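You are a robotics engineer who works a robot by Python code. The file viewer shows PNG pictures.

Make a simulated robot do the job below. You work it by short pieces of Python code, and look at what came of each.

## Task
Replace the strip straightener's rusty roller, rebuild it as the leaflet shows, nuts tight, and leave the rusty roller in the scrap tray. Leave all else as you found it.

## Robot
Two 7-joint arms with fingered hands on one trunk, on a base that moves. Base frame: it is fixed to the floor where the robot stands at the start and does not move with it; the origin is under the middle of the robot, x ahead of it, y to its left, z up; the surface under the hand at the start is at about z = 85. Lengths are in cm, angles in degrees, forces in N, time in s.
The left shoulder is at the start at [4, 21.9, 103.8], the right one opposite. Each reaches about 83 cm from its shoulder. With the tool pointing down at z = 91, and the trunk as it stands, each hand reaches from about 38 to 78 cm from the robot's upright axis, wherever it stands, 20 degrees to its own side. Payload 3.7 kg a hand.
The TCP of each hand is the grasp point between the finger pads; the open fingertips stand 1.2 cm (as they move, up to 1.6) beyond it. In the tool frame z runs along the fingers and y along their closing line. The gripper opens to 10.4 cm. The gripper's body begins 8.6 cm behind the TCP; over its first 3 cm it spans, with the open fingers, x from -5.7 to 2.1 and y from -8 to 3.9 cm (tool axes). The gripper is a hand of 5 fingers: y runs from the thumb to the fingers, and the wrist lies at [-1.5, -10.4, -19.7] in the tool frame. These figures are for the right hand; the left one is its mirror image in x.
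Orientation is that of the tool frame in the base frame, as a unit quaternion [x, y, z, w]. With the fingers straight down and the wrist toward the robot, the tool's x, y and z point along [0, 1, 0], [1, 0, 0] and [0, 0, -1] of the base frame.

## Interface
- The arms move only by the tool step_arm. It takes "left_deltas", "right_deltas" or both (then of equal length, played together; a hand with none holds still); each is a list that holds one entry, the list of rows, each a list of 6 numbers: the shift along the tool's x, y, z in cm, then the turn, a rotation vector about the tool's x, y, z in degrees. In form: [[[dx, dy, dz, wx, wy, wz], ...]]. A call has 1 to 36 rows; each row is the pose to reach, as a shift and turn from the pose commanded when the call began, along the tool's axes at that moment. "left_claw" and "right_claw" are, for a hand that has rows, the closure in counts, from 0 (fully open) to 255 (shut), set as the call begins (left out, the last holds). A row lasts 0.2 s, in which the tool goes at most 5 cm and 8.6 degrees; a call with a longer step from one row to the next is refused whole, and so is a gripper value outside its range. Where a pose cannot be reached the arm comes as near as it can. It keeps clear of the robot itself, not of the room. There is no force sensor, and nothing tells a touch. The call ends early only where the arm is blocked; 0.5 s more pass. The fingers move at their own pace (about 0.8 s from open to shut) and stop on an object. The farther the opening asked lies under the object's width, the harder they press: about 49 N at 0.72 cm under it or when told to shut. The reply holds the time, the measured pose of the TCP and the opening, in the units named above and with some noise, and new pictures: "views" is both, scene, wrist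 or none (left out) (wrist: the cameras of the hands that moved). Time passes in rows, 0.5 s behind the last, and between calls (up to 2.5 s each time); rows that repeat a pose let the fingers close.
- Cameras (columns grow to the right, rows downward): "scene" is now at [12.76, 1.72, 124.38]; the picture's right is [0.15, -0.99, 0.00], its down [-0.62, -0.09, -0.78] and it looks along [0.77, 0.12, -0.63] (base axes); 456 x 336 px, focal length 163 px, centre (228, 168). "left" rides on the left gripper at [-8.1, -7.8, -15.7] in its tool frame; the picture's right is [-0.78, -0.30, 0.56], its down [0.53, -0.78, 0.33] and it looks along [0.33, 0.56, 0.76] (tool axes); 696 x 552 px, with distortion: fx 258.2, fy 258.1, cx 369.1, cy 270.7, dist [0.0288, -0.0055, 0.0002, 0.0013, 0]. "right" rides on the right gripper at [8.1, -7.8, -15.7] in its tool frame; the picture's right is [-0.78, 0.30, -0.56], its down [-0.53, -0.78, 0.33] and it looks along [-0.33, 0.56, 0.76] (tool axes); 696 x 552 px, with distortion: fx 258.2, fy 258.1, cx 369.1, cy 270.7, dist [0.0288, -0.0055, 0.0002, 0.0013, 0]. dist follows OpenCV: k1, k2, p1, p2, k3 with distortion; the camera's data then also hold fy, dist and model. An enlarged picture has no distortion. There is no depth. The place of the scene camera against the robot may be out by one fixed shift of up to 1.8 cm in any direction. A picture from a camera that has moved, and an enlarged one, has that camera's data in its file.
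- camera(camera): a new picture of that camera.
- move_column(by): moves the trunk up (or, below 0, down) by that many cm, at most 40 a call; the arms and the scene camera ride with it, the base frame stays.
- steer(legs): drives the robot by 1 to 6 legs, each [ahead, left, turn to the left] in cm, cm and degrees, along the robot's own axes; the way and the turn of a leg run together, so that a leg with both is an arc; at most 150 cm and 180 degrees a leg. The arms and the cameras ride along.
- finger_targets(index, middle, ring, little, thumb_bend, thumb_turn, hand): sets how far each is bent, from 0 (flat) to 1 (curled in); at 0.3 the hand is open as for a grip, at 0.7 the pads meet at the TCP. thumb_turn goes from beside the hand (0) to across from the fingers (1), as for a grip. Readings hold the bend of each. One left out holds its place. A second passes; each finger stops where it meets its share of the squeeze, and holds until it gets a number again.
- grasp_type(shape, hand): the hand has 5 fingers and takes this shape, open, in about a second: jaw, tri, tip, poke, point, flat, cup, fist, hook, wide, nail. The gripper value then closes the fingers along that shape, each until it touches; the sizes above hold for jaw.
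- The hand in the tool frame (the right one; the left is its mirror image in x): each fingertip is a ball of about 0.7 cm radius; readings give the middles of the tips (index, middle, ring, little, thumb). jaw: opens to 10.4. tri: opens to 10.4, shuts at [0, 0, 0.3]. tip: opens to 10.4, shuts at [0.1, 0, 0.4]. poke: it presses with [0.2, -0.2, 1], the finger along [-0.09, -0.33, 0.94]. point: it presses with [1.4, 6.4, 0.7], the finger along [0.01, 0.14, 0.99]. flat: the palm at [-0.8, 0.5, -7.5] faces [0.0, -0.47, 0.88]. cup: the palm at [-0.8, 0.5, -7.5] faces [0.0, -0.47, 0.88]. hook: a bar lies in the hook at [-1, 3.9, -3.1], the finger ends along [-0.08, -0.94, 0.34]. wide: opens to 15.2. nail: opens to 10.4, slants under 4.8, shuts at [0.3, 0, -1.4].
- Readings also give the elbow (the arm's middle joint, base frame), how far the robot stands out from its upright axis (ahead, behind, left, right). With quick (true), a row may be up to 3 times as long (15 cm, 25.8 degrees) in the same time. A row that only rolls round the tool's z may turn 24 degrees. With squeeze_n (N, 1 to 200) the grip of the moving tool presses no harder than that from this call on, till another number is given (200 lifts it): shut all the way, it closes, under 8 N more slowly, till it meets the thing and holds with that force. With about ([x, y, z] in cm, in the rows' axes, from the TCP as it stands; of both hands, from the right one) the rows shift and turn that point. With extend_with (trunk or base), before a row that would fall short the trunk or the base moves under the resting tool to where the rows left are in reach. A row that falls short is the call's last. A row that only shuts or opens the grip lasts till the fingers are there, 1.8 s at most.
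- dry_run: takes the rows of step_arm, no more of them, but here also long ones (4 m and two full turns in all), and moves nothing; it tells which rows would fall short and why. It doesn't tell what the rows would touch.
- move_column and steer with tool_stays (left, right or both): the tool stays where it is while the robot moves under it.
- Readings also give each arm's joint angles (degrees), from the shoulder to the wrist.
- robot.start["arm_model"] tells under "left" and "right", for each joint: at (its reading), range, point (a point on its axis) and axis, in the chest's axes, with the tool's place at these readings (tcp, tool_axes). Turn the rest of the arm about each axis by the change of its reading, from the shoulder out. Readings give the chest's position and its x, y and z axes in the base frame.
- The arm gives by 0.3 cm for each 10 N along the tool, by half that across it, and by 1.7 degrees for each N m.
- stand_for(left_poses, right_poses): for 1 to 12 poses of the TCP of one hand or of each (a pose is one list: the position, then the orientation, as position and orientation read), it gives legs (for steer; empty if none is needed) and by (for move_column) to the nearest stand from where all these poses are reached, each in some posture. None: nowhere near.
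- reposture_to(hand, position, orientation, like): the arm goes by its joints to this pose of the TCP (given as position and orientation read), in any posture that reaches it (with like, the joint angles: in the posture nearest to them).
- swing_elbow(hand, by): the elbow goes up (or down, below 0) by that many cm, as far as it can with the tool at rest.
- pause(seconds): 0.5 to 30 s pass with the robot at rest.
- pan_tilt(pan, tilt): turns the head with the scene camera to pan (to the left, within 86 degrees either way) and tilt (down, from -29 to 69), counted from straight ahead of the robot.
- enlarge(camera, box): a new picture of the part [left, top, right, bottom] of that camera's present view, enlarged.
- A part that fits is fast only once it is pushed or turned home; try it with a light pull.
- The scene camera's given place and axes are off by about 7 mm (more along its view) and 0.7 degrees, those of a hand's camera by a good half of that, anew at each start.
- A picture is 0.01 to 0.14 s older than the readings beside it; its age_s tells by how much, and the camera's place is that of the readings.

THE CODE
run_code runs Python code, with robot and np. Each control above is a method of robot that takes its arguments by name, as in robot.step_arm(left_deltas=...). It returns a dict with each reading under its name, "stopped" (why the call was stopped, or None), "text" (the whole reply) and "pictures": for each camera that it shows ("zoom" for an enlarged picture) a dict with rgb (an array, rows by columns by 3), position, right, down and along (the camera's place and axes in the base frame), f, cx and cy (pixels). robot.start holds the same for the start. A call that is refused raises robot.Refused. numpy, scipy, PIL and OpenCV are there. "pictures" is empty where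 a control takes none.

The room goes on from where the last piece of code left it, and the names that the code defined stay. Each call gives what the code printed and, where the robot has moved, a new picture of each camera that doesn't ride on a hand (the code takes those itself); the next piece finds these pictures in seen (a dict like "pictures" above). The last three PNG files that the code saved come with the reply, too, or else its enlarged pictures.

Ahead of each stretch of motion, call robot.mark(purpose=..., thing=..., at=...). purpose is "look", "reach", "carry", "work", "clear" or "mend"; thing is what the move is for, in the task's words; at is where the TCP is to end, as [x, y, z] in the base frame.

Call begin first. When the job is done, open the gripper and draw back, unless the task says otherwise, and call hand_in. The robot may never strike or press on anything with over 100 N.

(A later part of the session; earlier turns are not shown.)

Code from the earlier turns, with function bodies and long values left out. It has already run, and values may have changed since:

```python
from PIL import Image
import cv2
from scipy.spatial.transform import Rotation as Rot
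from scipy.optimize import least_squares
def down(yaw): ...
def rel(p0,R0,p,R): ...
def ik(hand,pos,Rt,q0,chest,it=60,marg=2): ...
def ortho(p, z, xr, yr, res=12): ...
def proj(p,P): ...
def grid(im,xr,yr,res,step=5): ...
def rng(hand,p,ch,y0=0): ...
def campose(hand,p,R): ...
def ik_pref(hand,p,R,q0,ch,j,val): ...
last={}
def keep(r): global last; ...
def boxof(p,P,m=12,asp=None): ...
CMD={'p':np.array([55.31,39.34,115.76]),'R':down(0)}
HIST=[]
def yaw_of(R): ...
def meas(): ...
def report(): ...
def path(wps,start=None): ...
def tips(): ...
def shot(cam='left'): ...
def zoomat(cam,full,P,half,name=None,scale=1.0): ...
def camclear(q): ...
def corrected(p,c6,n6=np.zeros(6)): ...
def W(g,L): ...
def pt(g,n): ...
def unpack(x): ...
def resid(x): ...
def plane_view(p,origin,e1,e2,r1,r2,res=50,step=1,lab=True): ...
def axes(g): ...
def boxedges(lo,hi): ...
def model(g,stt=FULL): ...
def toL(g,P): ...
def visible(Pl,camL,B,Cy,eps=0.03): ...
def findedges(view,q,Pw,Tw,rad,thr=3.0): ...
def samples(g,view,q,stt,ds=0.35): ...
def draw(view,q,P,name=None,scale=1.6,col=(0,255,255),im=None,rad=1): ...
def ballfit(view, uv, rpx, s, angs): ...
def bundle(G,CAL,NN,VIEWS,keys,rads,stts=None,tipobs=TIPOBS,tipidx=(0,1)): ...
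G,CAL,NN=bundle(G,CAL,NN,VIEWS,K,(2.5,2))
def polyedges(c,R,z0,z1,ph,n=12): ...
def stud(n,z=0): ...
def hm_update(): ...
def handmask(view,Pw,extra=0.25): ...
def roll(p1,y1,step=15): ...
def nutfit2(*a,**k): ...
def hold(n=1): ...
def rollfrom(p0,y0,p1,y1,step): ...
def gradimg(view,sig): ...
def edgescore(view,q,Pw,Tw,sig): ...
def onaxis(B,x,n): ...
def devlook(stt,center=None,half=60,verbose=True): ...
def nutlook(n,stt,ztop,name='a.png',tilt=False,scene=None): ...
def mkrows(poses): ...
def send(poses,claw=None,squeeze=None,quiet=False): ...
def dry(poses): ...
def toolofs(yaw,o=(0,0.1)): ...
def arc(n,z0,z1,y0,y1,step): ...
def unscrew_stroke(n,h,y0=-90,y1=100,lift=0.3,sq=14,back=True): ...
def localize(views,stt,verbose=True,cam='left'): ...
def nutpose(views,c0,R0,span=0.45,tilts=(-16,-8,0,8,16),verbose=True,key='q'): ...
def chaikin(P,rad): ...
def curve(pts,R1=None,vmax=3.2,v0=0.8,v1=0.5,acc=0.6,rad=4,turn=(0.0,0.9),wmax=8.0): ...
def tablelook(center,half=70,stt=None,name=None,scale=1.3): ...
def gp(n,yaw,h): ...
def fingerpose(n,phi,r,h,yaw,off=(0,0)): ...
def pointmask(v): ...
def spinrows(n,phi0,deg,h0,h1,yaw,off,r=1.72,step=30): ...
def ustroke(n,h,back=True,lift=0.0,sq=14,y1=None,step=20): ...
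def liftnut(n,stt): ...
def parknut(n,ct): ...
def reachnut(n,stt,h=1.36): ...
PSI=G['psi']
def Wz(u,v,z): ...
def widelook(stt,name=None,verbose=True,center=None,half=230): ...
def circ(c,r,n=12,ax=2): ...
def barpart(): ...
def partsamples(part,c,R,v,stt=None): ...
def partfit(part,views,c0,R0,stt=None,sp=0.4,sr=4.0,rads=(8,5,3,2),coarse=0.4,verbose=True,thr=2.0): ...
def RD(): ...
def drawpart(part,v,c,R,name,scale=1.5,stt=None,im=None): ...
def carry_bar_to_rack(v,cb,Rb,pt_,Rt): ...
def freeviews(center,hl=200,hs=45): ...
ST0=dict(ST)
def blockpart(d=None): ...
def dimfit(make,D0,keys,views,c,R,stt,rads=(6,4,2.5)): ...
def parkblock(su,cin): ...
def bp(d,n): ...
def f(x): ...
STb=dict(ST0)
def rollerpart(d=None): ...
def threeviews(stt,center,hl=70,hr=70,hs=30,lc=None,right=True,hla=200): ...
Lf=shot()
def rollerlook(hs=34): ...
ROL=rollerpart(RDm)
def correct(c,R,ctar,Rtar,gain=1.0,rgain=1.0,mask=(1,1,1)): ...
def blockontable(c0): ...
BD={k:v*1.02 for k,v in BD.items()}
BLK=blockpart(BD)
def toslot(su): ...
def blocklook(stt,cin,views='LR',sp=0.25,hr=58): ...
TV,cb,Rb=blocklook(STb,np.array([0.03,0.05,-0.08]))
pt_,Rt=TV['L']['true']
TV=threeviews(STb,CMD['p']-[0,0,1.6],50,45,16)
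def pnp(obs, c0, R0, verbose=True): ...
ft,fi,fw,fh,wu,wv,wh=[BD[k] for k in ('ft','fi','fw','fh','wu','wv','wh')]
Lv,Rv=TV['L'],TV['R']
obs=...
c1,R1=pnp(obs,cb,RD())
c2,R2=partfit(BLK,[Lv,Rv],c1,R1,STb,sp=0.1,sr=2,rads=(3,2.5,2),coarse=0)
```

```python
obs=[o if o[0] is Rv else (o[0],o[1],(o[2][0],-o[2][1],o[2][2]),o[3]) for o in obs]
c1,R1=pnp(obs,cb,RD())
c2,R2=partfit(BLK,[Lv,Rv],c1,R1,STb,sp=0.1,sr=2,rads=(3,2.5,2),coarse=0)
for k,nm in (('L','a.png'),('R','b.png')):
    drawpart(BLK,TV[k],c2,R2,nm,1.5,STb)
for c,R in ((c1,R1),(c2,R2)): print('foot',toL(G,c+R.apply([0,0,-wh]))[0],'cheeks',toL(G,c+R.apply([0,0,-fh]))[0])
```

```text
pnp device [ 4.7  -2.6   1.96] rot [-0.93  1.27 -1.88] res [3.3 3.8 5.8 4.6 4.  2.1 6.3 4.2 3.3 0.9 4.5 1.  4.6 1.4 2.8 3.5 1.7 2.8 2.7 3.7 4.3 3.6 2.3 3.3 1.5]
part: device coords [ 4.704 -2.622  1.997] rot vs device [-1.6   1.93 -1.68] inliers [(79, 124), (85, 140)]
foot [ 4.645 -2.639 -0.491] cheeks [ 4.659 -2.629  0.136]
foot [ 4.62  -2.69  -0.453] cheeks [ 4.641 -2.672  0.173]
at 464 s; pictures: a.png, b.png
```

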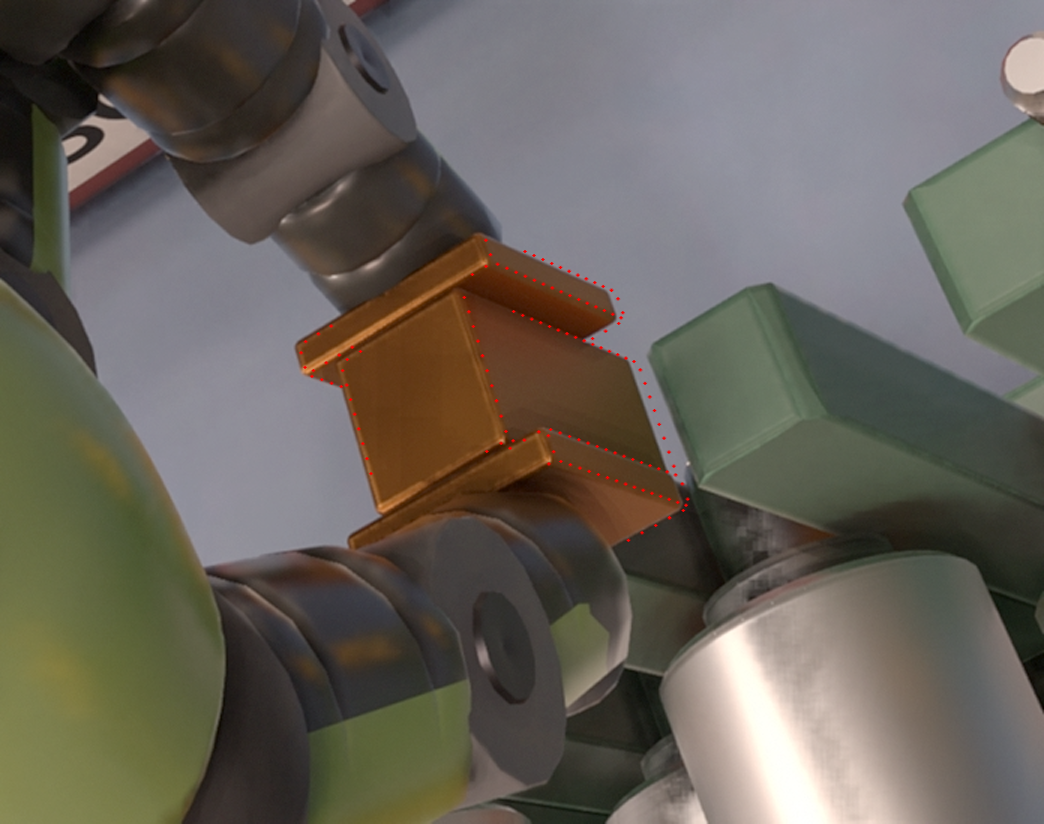

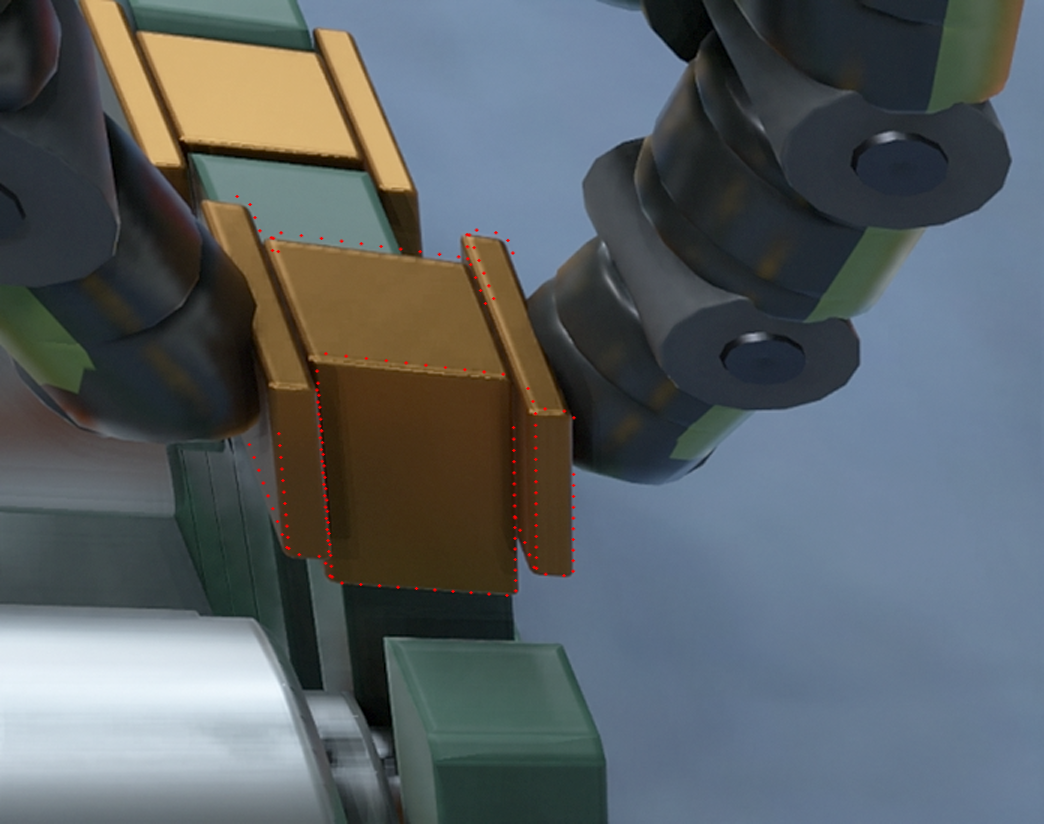

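```python
HANDP=TV['L']['true'][0]
tar=W(G,[G['a'],-2.5,1.75])[0]
p1,Rn=correct(c1,R1,tar,RD())
p2=p1-[0,0,0.62]
robot.mark(purpose='carry',thing='far block',at=[float(v) for v in p1-[0,0,2.75]])
send([(p1,Rn),(p1-[0,0,0.2],Rn),(p2,Rn),(p2,Rn)])
pt_,Rt=TV['L']['true']; cin=Rt.inv().apply(c1-pt_); Rin=Rt.inv()*R1
TV=threeviews(STb,CMD['p']-[0,0,1.6],50,45,16)
pt_,Rt=TV['L']['true']; cg,Rg=pt_+Rt.apply(cin),Rt*Rin
print('predicted',toL(G,cg),(RD().inv()*Rg).as_rotvec(degrees=True))
c2,R2=partfit(BLK,[TV['L'],TV['R']],cg,Rg,STb,sp=0.1,sr=1.5,rads=(4,3,2),coarse=0)
for k,nm in (('L','a.png'),('R','b.png')):
    v=TV[k]; drawpart(BLK,v,c2,R2,nm,1.5,STb,im=draw(v,v['q'],samples(G,v,v['q'],STb)[2],None,1.5))
```

```text
t=464.8 cmd [59.79 10.63 97.02] yaw -2.1 | meas-cmd [-0.12 -0.09 -0.1 ] [0.01 0.09 0.09] | open 1.18 | q [117, 25, -118, 108, 69, -63, 88] chest z 113.59
true TCP [59.69 10.66 97.03] true-cmd [-0.1   0.03  0.01] [-0.1   0.2   0.13] inliers 301 of 490
quality {'LA': (301, 490), 'SA': (558, 733), 'RA': (189, 264)}
predicted [[ 4.842 -2.385  1.028]] [-0.053 -0.102 -0.03 ]
part: device coords [ 4.803 -2.464  1.077] rot vs device [ 0.95  0.4  -0.43] inliers [(50, 81), (49, 87)]
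at 465 s; pictures: scene, a.png, b.png
```

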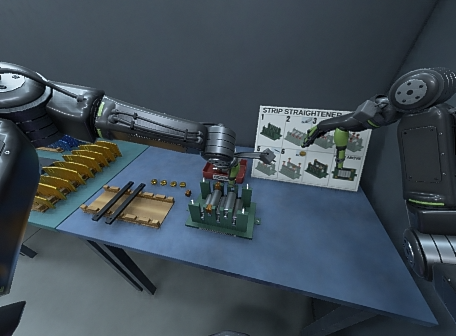

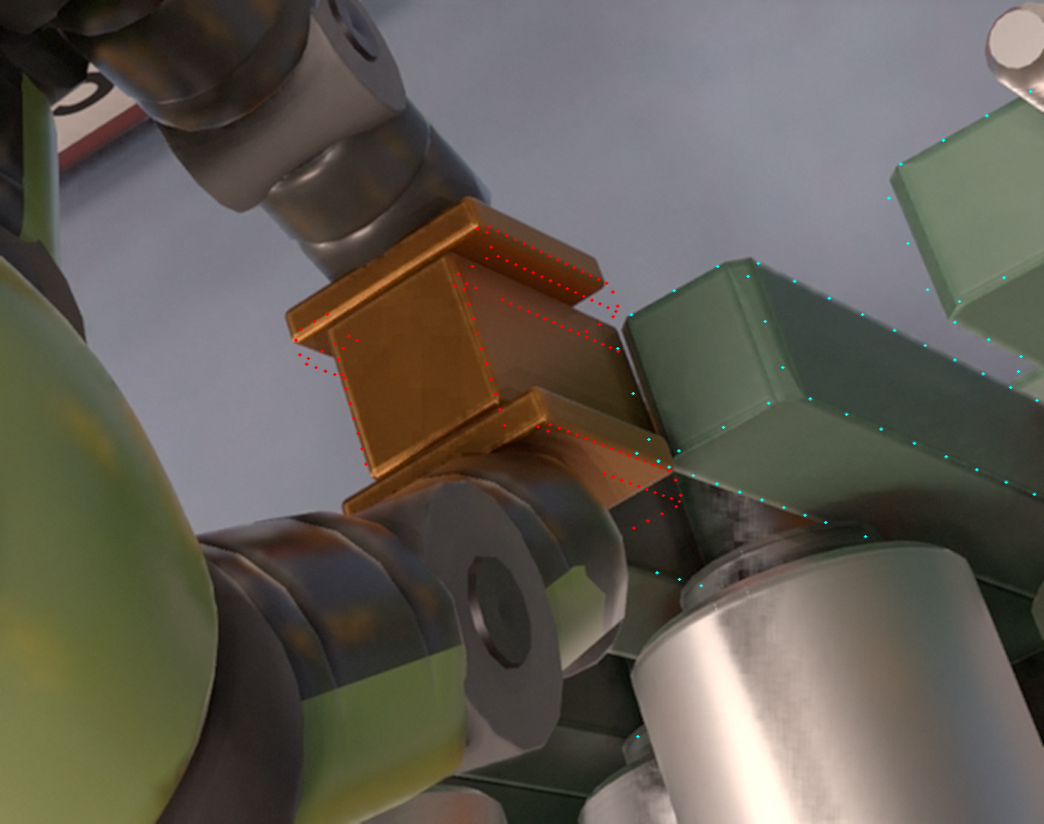

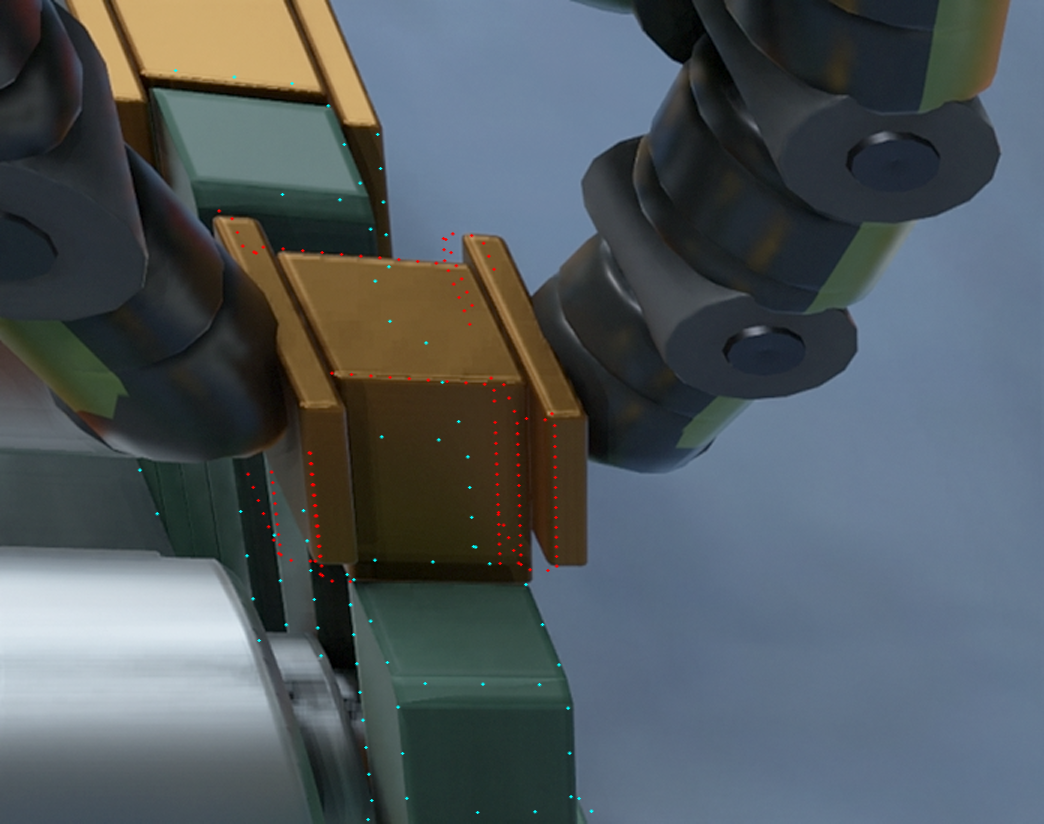

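```python
Lv,Rv=TV['L'],TV['R']
obs=[(Rv,1.5,m,p) for m,p in [((-ft,-fw,0),(302,405)),((-fi,-fw,0),(341,405)),((-ft,fw,0),(214,217)),((-fi,fw,0),(256,219)),((fi,-fw,0),(549,415)),((ft,-fw,0),(586,415)),((fi,fw,0),(462,235)),((ft,fw,0),(502,237)),((-ft,-fw,-fh),(315,563)),((-fi,-fw,-fh),(357,564)),((fi,-fw,-fh),(556,564)),((ft,-fw,-fh),(588,565))]]
obs+=[(Lv,1.5,m,p) for m,p in [((ft,-fw,0),(470,196)),((fi,-fw,0),(481,224)),((ft,fw,0),(286,314)),((fi,fw,0),(294,343)),((ft,-fw,-fh),(596,259)),((fi,-fw,-fh),(605,286)),((-fi,-fw,0),(534,387)),((-ft,-fw,0),(547,420)),((-fi,-fw,-fh),(664,438)),((-ft,-fw,-fh),(673,467)),((-fi,fw,0),(343,503))]]
c1,R1=pnp(obs,cg,RD())
print('foot',toL(G,c1+R1.apply([0,0,-wh]))[0],'cheeks',toL(G,c1+R1.apply([0,0,-fh]))[0], 'in tool',Rt.inv().apply(c1-pt_),cin,tips()[[0,4]])
for k,nm in (('L','a.png'),('R','b.png')):
    v=TV[k]; drawpart(BLK,v,c1,R1,nm,1.5,STb)
z=zoomat('right',shot('right'),[W(G,[G['a'],-3.3,-0.9])[0]],22,'c.png',1.4)
```

```text
pnp device [ 4.993 -2.486  1.122] rot [0.61 0.31 1.97] res [0.5 1.3 3.2 2.5 1.  0.7 4.  2.9 2.8 0.1 2.2 1.1 0.7 1.3 1.3 0.9 1.1 1.8 2.7 1.3 1.8 3.4 2. ]
foot [ 4.979 -2.46  -1.33 ] cheeks [ 4.983 -2.467 -0.703] in tool [-0.166 -0.1   -0.086] [-0.06  -0.25   0.007] [[-0.18  1.08  0.52]
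 [-0.19 -1.53  0.32]]
at 465 s; pictures: a.png, b.png, c.png
```

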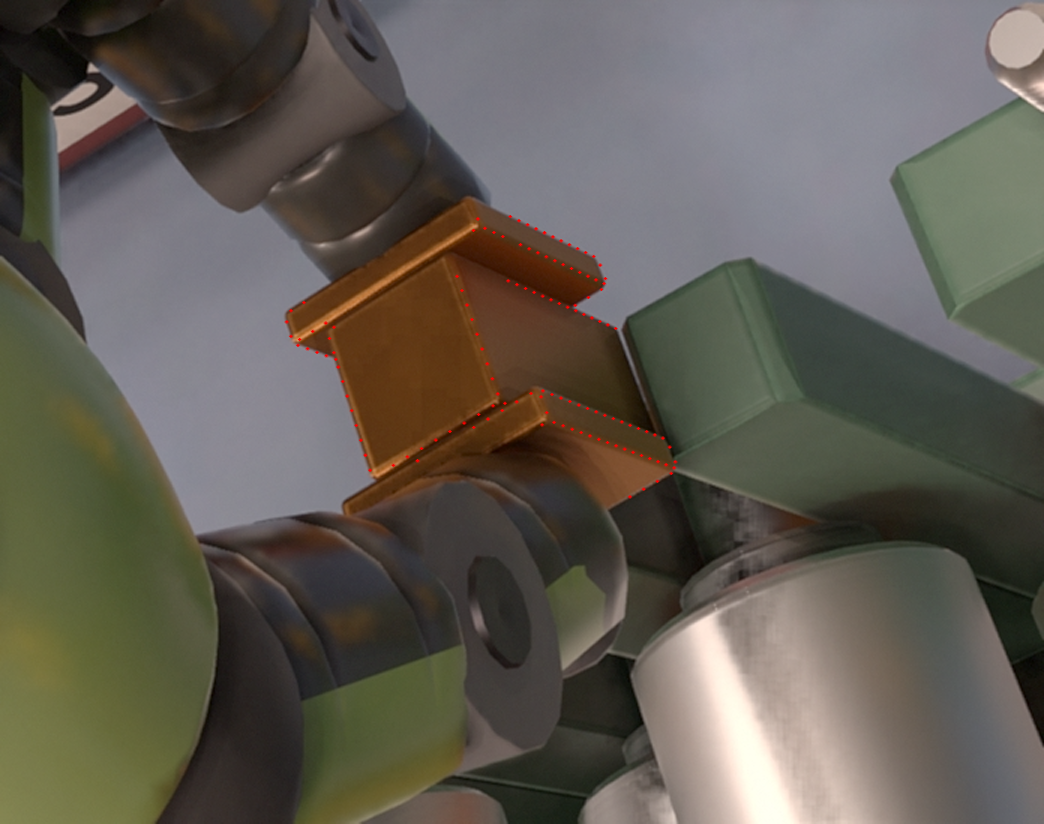

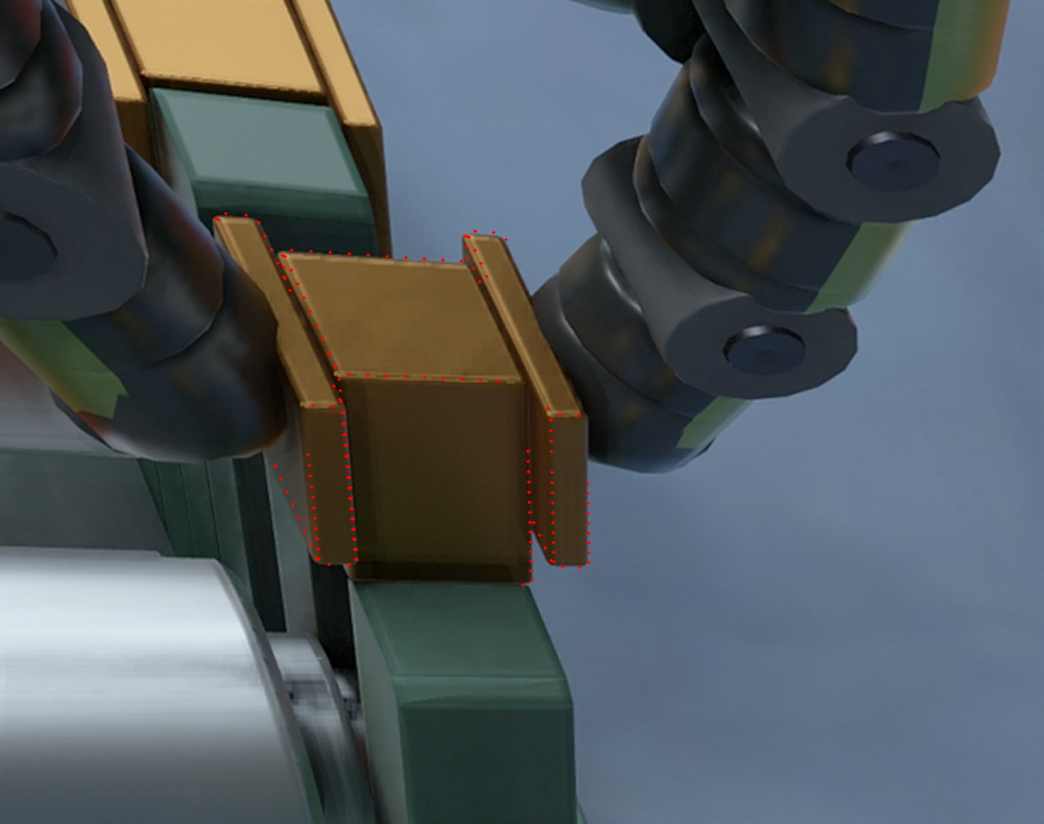

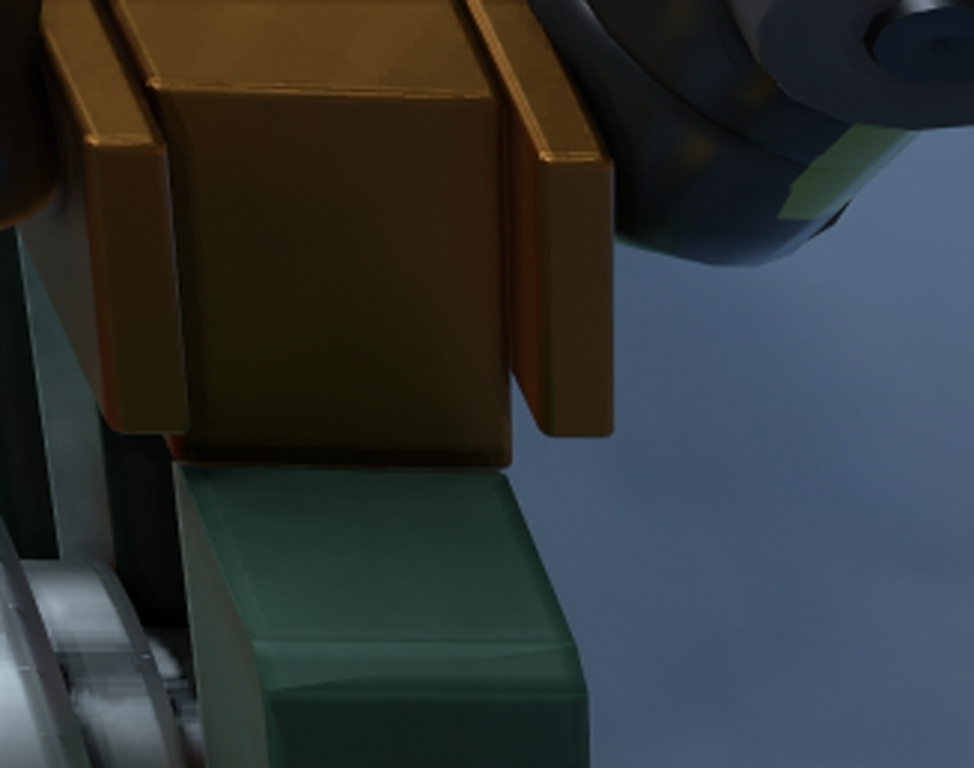

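```python
HANDP=TV['L']['true'][0]
tar=W(G,[G['a']+0.015,-2.5,1.05])[0]
p1,Rn=correct(c1,R1,tar,RD(),rgain=0.7,mask=(0,0,1))
pe=p1-[0,0,2.03]
robot.mark(purpose='carry',thing='far block',at=[float(v) for v in pe])
send([(p1,Rn)]+[(p1-[0,0,d],Rn) for d in (0.15,0.35,0.6,0.95,1.35,1.7,1.92,2.03)])
pt_,Rt=TV['L']['true']; cin=Rt.inv().apply(c1-pt_); Rin=Rt.inv()*R1
TV=threeviews(STb,CMD['p']-[0,0,1.0],50,45,16)
pt_,Rt=TV['L']['true']; cg,Rg=pt_+Rt.apply(cin),Rt*Rin
print('predicted',toL(G,cg),(RD().inv()*Rg).as_rotvec(degrees=True),tips()[[0,4]])
for k,nm in (('L','a.png'),('R','b.png')):
    v=TV[k]; drawpart(BLK,v,cg,Rg,nm,1.3,STb,im=draw(v,v['q'],samples(G,v,v['q'],STb)[2],None,1.3))
```

```text
t=467.0 cmd [59.72 10.62 94.92] yaw -3.5 | meas-cmd [-0.26 -0.1   0.06] [0.11 0.18 0.1 ] | open 1.19 | q [115, 25, -119, 108, 65, -61, 89] chest z 113.71
true TCP [59.51 10.6  95.11] true-cmd [-0.21 -0.01  0.19] [0.05 0.23 0.19] inliers 292 of 476
quality {'LA': (292, 476), 'SA': (524, 702), 'RA': (184, 279)}
predicted [[ 4.813 -2.549 -0.803]] [0.751 0.327 0.651] [[-0.26  1.3   0.43]
 [-0.06 -1.49  0.35]]
at 467 s; pictures: scene, a.png, b.png
```

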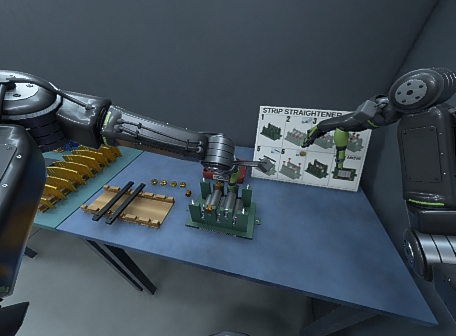

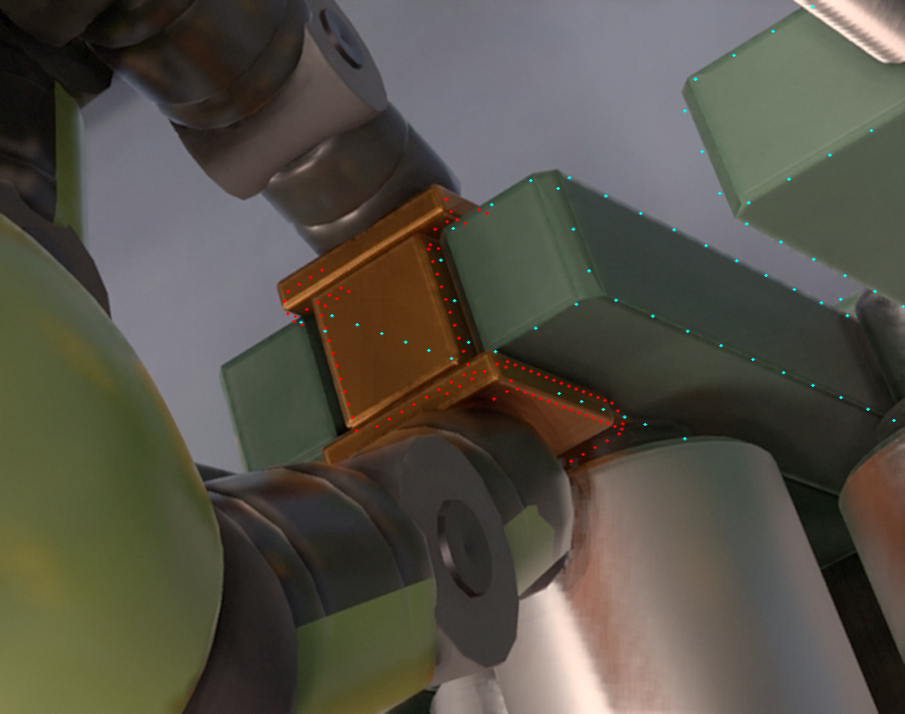

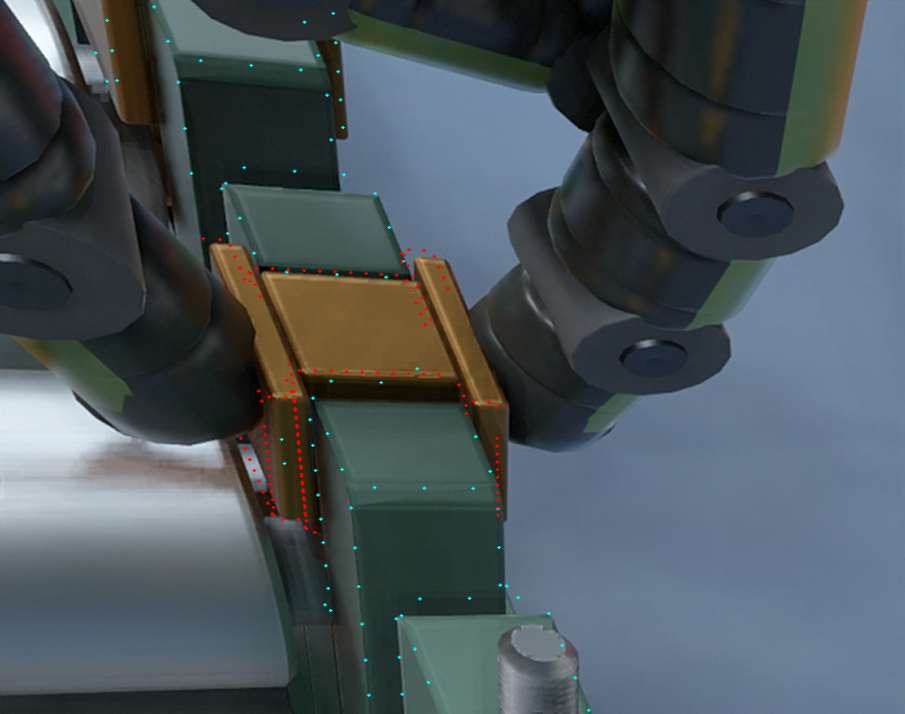

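```python
for h in HIST[-9:]: print(h[0].round(2),round(yaw_of(h[1]),1),h[4]['left_opening'],h[4]['time_s'])
p=CMD['p']-[0,0,0.15]
send([(p,CMD['R'])],quiet=True)
robot.mark(purpose='clear',thing='far block',at=[float(v) for v in p+[0,0,5]])
send(hold(2),claw=172)
tb=np.array([61.45,28.05,89.6])
robot.mark(purpose='reach',thing='near block',at=[61.45,28.05,87.38])
rows=curve([p+[0,0,6],tb+[0,-1,11],tb],down(PSI),rad=[3.5,5],vmax=3,v0=0.6,v1=0.4,acc=0.5); print(dry(rows))
send(rows+rows[-1:])
STb2=dict(STb); print(STb,ST0)
ct,Rb_=blockontable(np.array([61.45,28.05,87.45]))
print(tips()[[0,4]])
Rf=shot('right'); z=zoomat('right',Rf,[Wz(3,0,94)],70,'b.png',1.3)
```

```text
[54.8  10.98 94.89] 87.1 2.02 448.4
[54.8  10.98 92.34] 87.1 2.02 449.9
[54.8  10.98 97.89] 87.1 3.68 452.2
[66.94 27.69 87.38] -4.0 3.36 458.1
[67.02 27.73 87.38] -4.0 3.36 458.6
[67.02 27.73 87.38] -4.0 1.23 460.1
[59.59 10.53 97.84] -4.0 1.13 463.8
[59.79 10.63 97.02] -2.1 1.18 464.8
[59.72 10.62 94.92] -3.5 1.19 467.0
t=468.9 cmd [59.72 10.62 94.77] yaw -3.5 | meas-cmd [-0.1   0.01 -0.22] [0.11 0.18 0.1 ] | open 3.62 | q [115, 25, -119, 108, 65, -61, 89] chest z 113.69
every row is in reach
t=472.3 cmd [61.45 28.05 89.6 ] yaw -4.0 | meas-cmd [ 0.02  0.04 -0.14] [ 0.08  0.08 -0.14] | open 3.62 | q [109, 53, -123, 108, 60, -48, 65] chest z 113.59
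{'nuts': (), 'bars': (), 'blocks': ((-1, 1), (1, 1)), 'upper': (1, -1)} {'nuts': (), 'bars': (), 'blocks': ((-1, 1), (-1, -1), (1, 1), (1, -1)), 'upper': (1, -1)}
part: device coords [ 5.876 15.144 -8.772] rot vs device [ 0.2  -0.46  0.35] inliers [(171, 235)]
block top in tool [-0.157  0.134  2.03 ]
[[ 0.09  2.34  0.4 ]
 [ 0.   -2.58  0.29]]
at 472 s; pictures: scene, a.png, b.png
```

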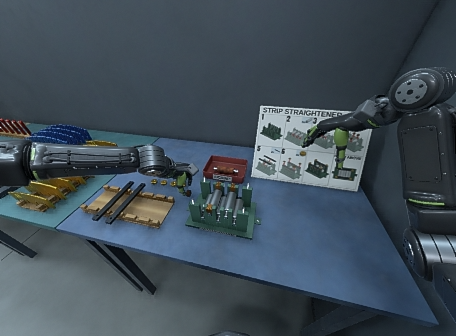

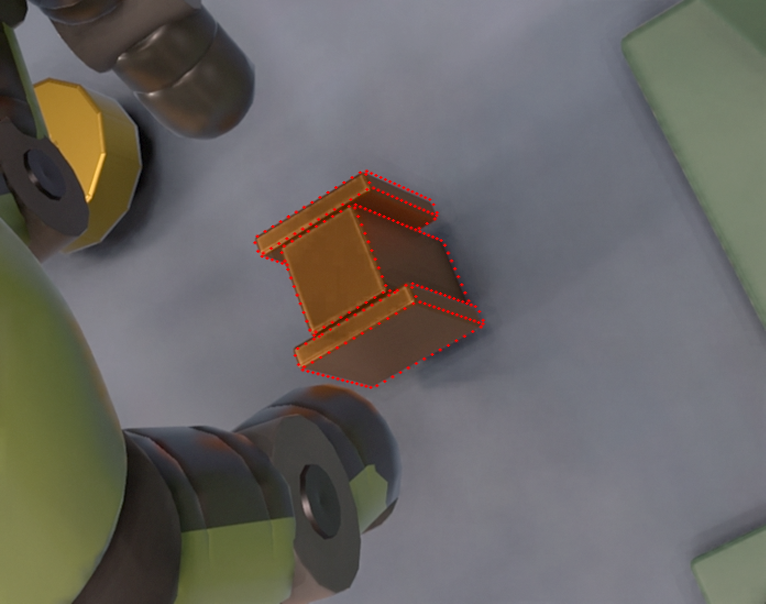

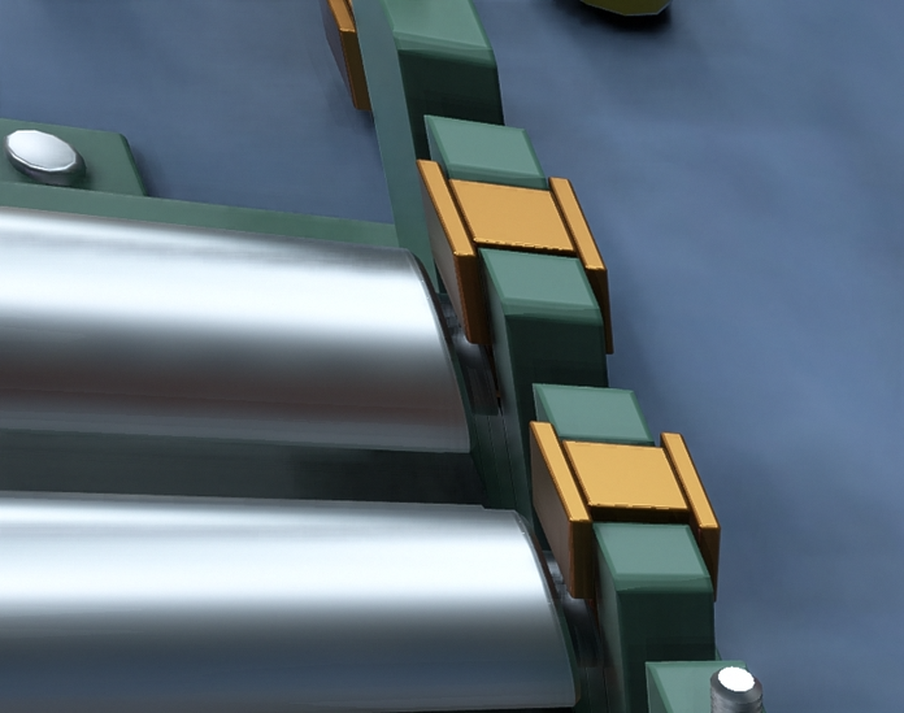

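```python
STb2=dict(STb); STb2['blocks']=((-1,1),(1,1),(1,-1)); CUR=STb2
Rf=shot('right'); RA=zoomat('right',Rf,[Wz(2,0,92)],130); RB=zoomat('right',Rf,[W(G,[4.9,0,-1.5])[0]],50); localize([RA,RB],STb,False,'right')
Sf=shot('scene'); SA=zoomat('scene',Sf,[Wz(0,0,92)],45); SB=zoomat('scene',Sf,[W(G,[4.9,0,-1.5])[0]],16); localize([SA,SB],STb,False,'scene')
print(RA['qual'],SA['qual'])
ims=[None,None]
for sv in (1,-1):
    c,R=partfit(BLK,[RB,SB],W(G,[4.9,2.5*sv,-0.95])[0],RD(),None,sp=0.3,sr=2,rads=(6,4,3,2),coarse=0.2)
    ims[0]=drawpart(BLK,RB,c,R,'a.png',1.5,None,im=ims[0]); ims[1]=drawpart(BLK,SB,c,R,'b.png',2.2,None,im=ims[1])
```

```text
(266, 440) (567, 779)
part: device coords [ 4.91   2.52  -1.084] rot vs device [-0.6   0.19 -0.13] inliers [(150, 218), (134, 214)]
part: device coords [ 4.953 -2.553 -0.823] rot vs device [0.11 2.57 0.21] inliers [(130, 198), (130, 219)]
at 472 s; pictures: a.png, b.png
```

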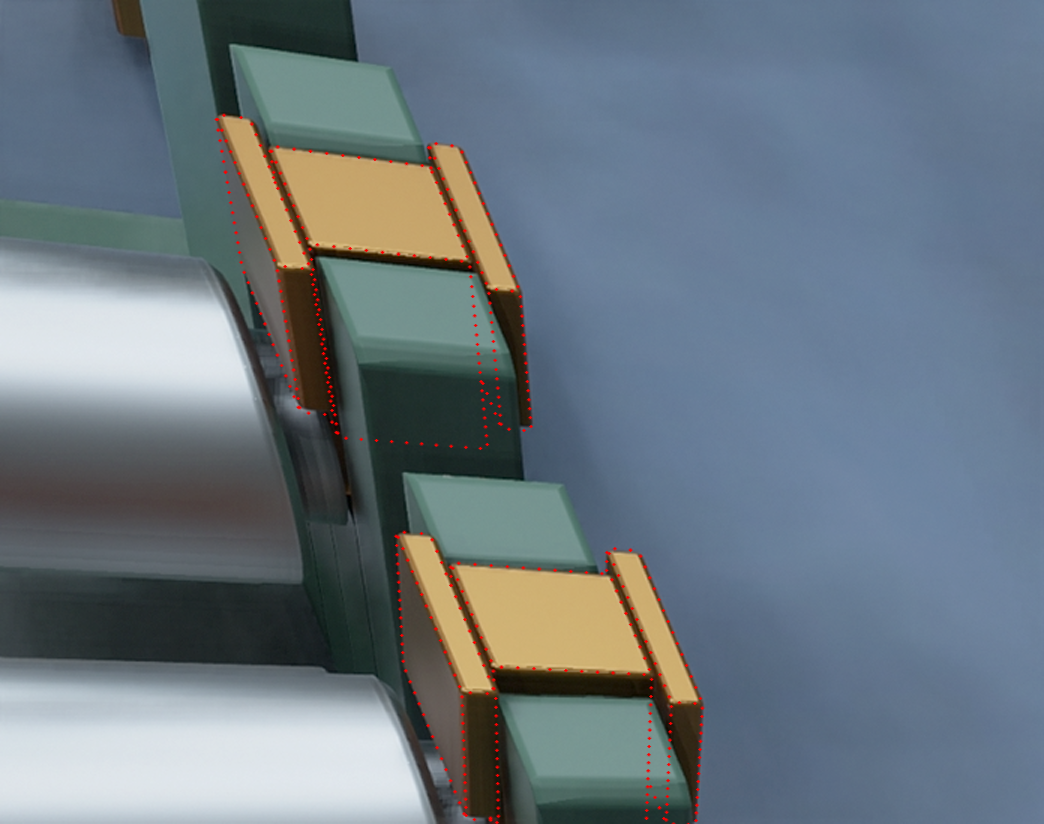

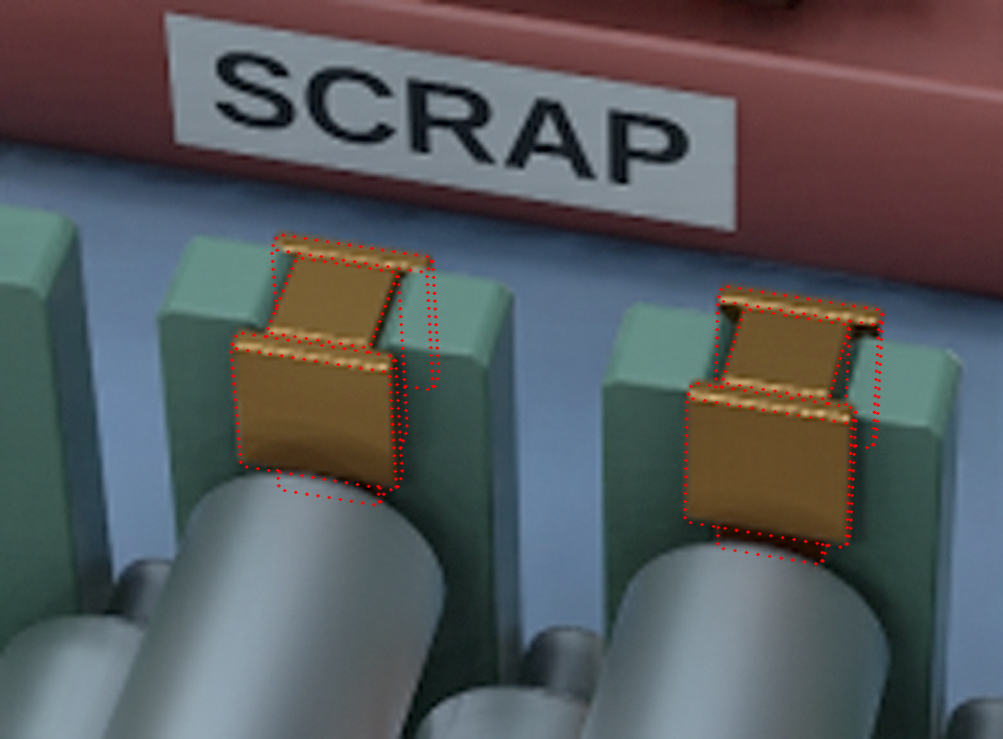

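```python
print({k:(np.round(v,2).tolist() if k!='E' else len(v)) for k,v in ROL.items()})
Rf=shot('right'); z=zoomat('right',Rf,[W(G,[4.2,-1.0,-3.2])[0]],36); 
def bright(z,name,s=1.5,g=0.55):
    im=np.asarray(z['rgb']).astype(np.uint8); im=(255*(im/255.)**g).astype(np.uint8); im=cv2.resize(im,None,fx=s,fy=s,interpolation=cv2.INTER_CUBIC); Image.fromarray(im).save(name)
bright(z,'a.png')
Sf=shot('scene'); z=zoomat('scene',Sf,[W(G,[-1,0,-3.5])[0]],34); bright(z,'b.png',2.3,0.7)
Lf=shot(); bright(Lf,'c.png',1.5,0.7)
```

```text
Traceback (most recent call last):
  File "code115", line 2, in <module>
    print({k:(np.round(v,2).tolist() if k!='E' else len(v)) for k,v in ROL.items()})
              ~~~~~~~~^^^^^
TypeError: unsupported operand type(s) for *: 'function' and 'float'
at 472 s; pictures: none, as the robot has not moved
```

```python
print(ROL['Cy'],ROL['B'])
Rf=shot('right'); z=zoomat('right',Rf,[W(G,[4.2,-1.0,-3.2])[0]],36); 
def bright(z,name,s=1.5,g=0.55):
    im=np.asarray(z['rgb']).astype(np.uint8); im=(255*(im/255.)**g).astype(np.uint8); im=cv2.resize(im,None,fx=s,fy=s,interpolation=cv2.INTER_CUBIC); Image.fromarray(im).save(name)
bright(z,'a.png')
Sf=shot('scene'); z=zoomat('scene',Sf,[W(G,[-1,0,-3.5])[0]],34); bright(z,'b.png',2.3,0.7)
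Lf=shot(); bright(Lf,'c.png',1.5,0.7)
```

```text
[(0, array([0., 0.]), np.float64(1.4380639451058543), np.float64(-3.767154328890872), np.float64(3.767154328890872)), (0, array([0., 0.]), np.float64(0.8813932956971846), np.float64(-4.2000572773193605), np.float64(4.2000572773193605)), (0, array([0., 0.]), np.float64(0.525095714275247), np.float64(-5.572865330070826), np.float64(5.572865330070826))] []
at 472 s; pictures: a.png, b.png, c.png
```

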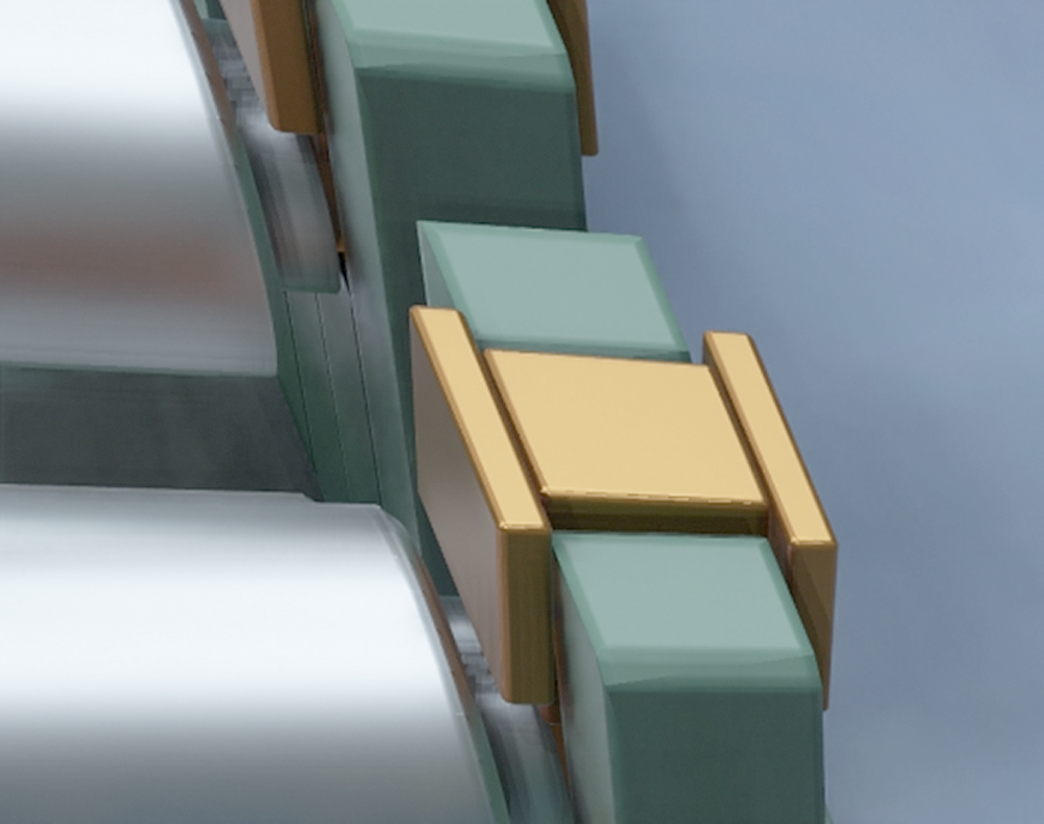

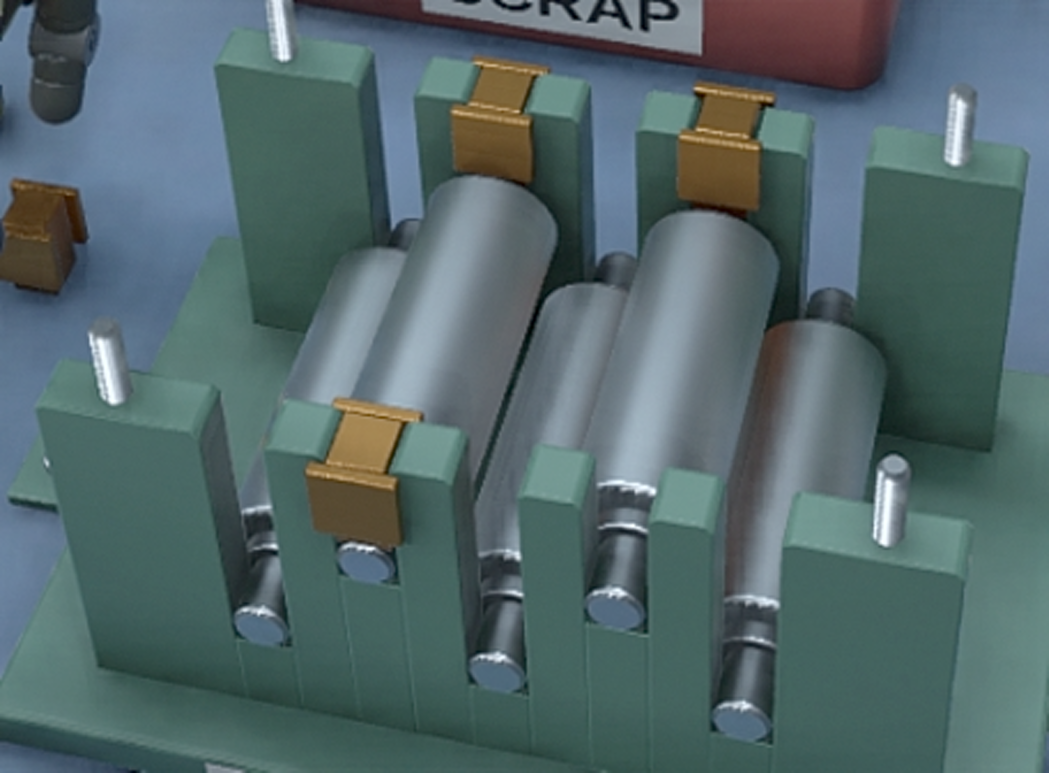

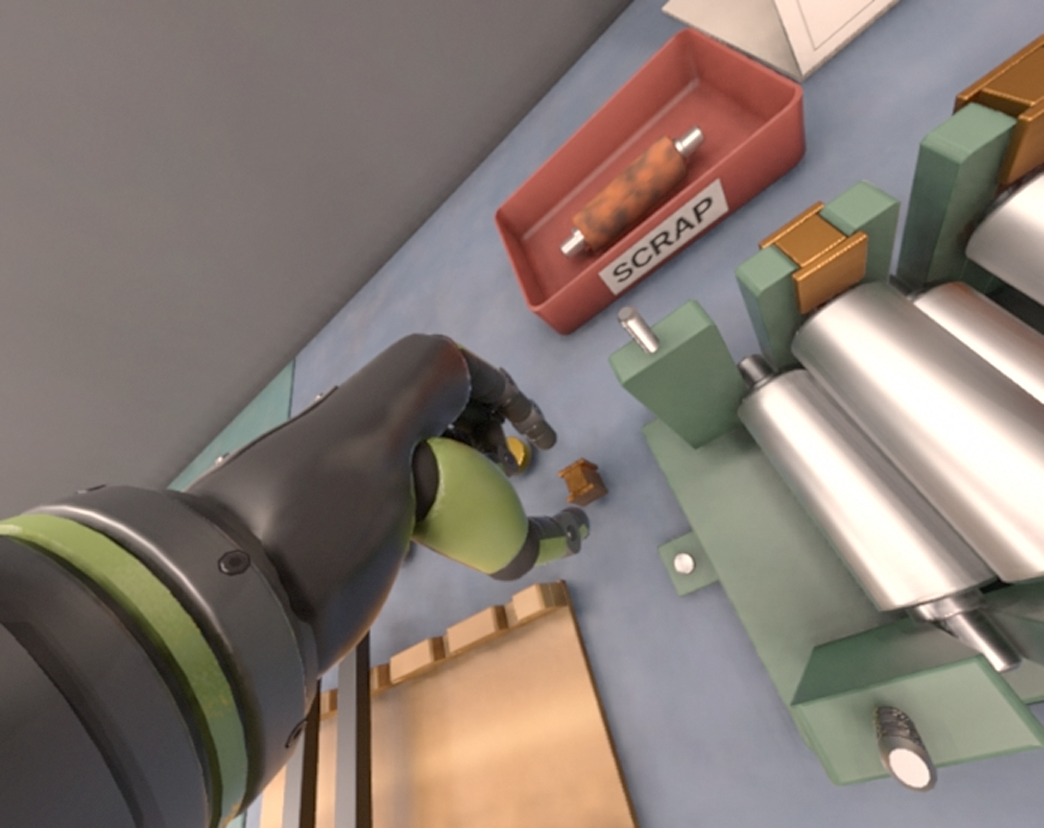

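```python
d=CMD['R'].apply([ct[0]-0.03,ct[1]+0.12,0]); pg=np.r_[CMD['p'][:2]+d[:2],87.38]
robot.mark(purpose='reach',thing='near block',at=[float(v) for v in pg])
send([(pg+[0,0,1.3],CMD['R']),(pg+[0,0,0.5],CMD['R']),(pg,CMD['R'])],quiet=True)
send(hold(1),claw=255,squeeze=10); print(tips()[[0,4]])
assert 0.9<last['left_opening']<1.6
toslot(-1)
TV=threeviews(STb2,CMD['p']-[0,0,1.6],50,45,16)
pt_,Rt=TV['L']['true']; cg=pt_+Rt.apply([-0.05,-0.15,0.0])
for k,nm,s in (('L','a.png',1.5),('R','b.png',1.5),('S','c.png',2.2)):
    if k in TV:
        v=TV[k]; draw(v,v['q'],samples(G,v,v['q'],STb2)[2],nm,s)
```

```text
t=475.0 cmd [61.69 27.85 87.38] yaw -4.0 | meas-cmd [-0.17 -0.03  0.1 ] [ 0.08  0.08 -0.14] | open 1.69 | q [106, 52, -123, 107, 56, -47, 68] chest z 113.59
[[-0.1   1.35  0.31]
 [-0.02 -1.64  0.19]]
Traceback (most recent call last):
  File "code117", line 6, in <module>
    assert 0.9<last['left_opening']<1.6
           ^^^^^^^^^^^^^^^^^^^^^^^^^^^^
AssertionError
at 475 s; pictures: scene
```

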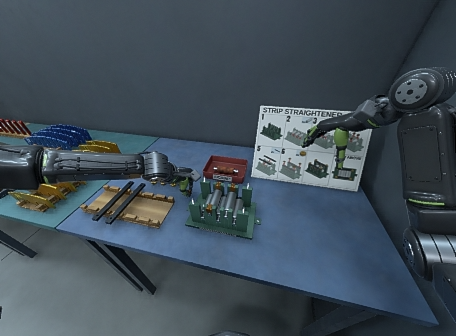

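```python
r=robot.camera(camera='left'); print({k:r[k] for k in r if k in('left_opening','time_s','left_fingertips')}); print(r['text'][:600])
A,S=freeviews(CMD['p']-[0,0,0.8],45,16); bright(A,'a.png',1.4,0.7); bright(S,'b.png',2,0.7)
```

```text
{}
taken
at 475 s; pictures: a.png, b.png
```

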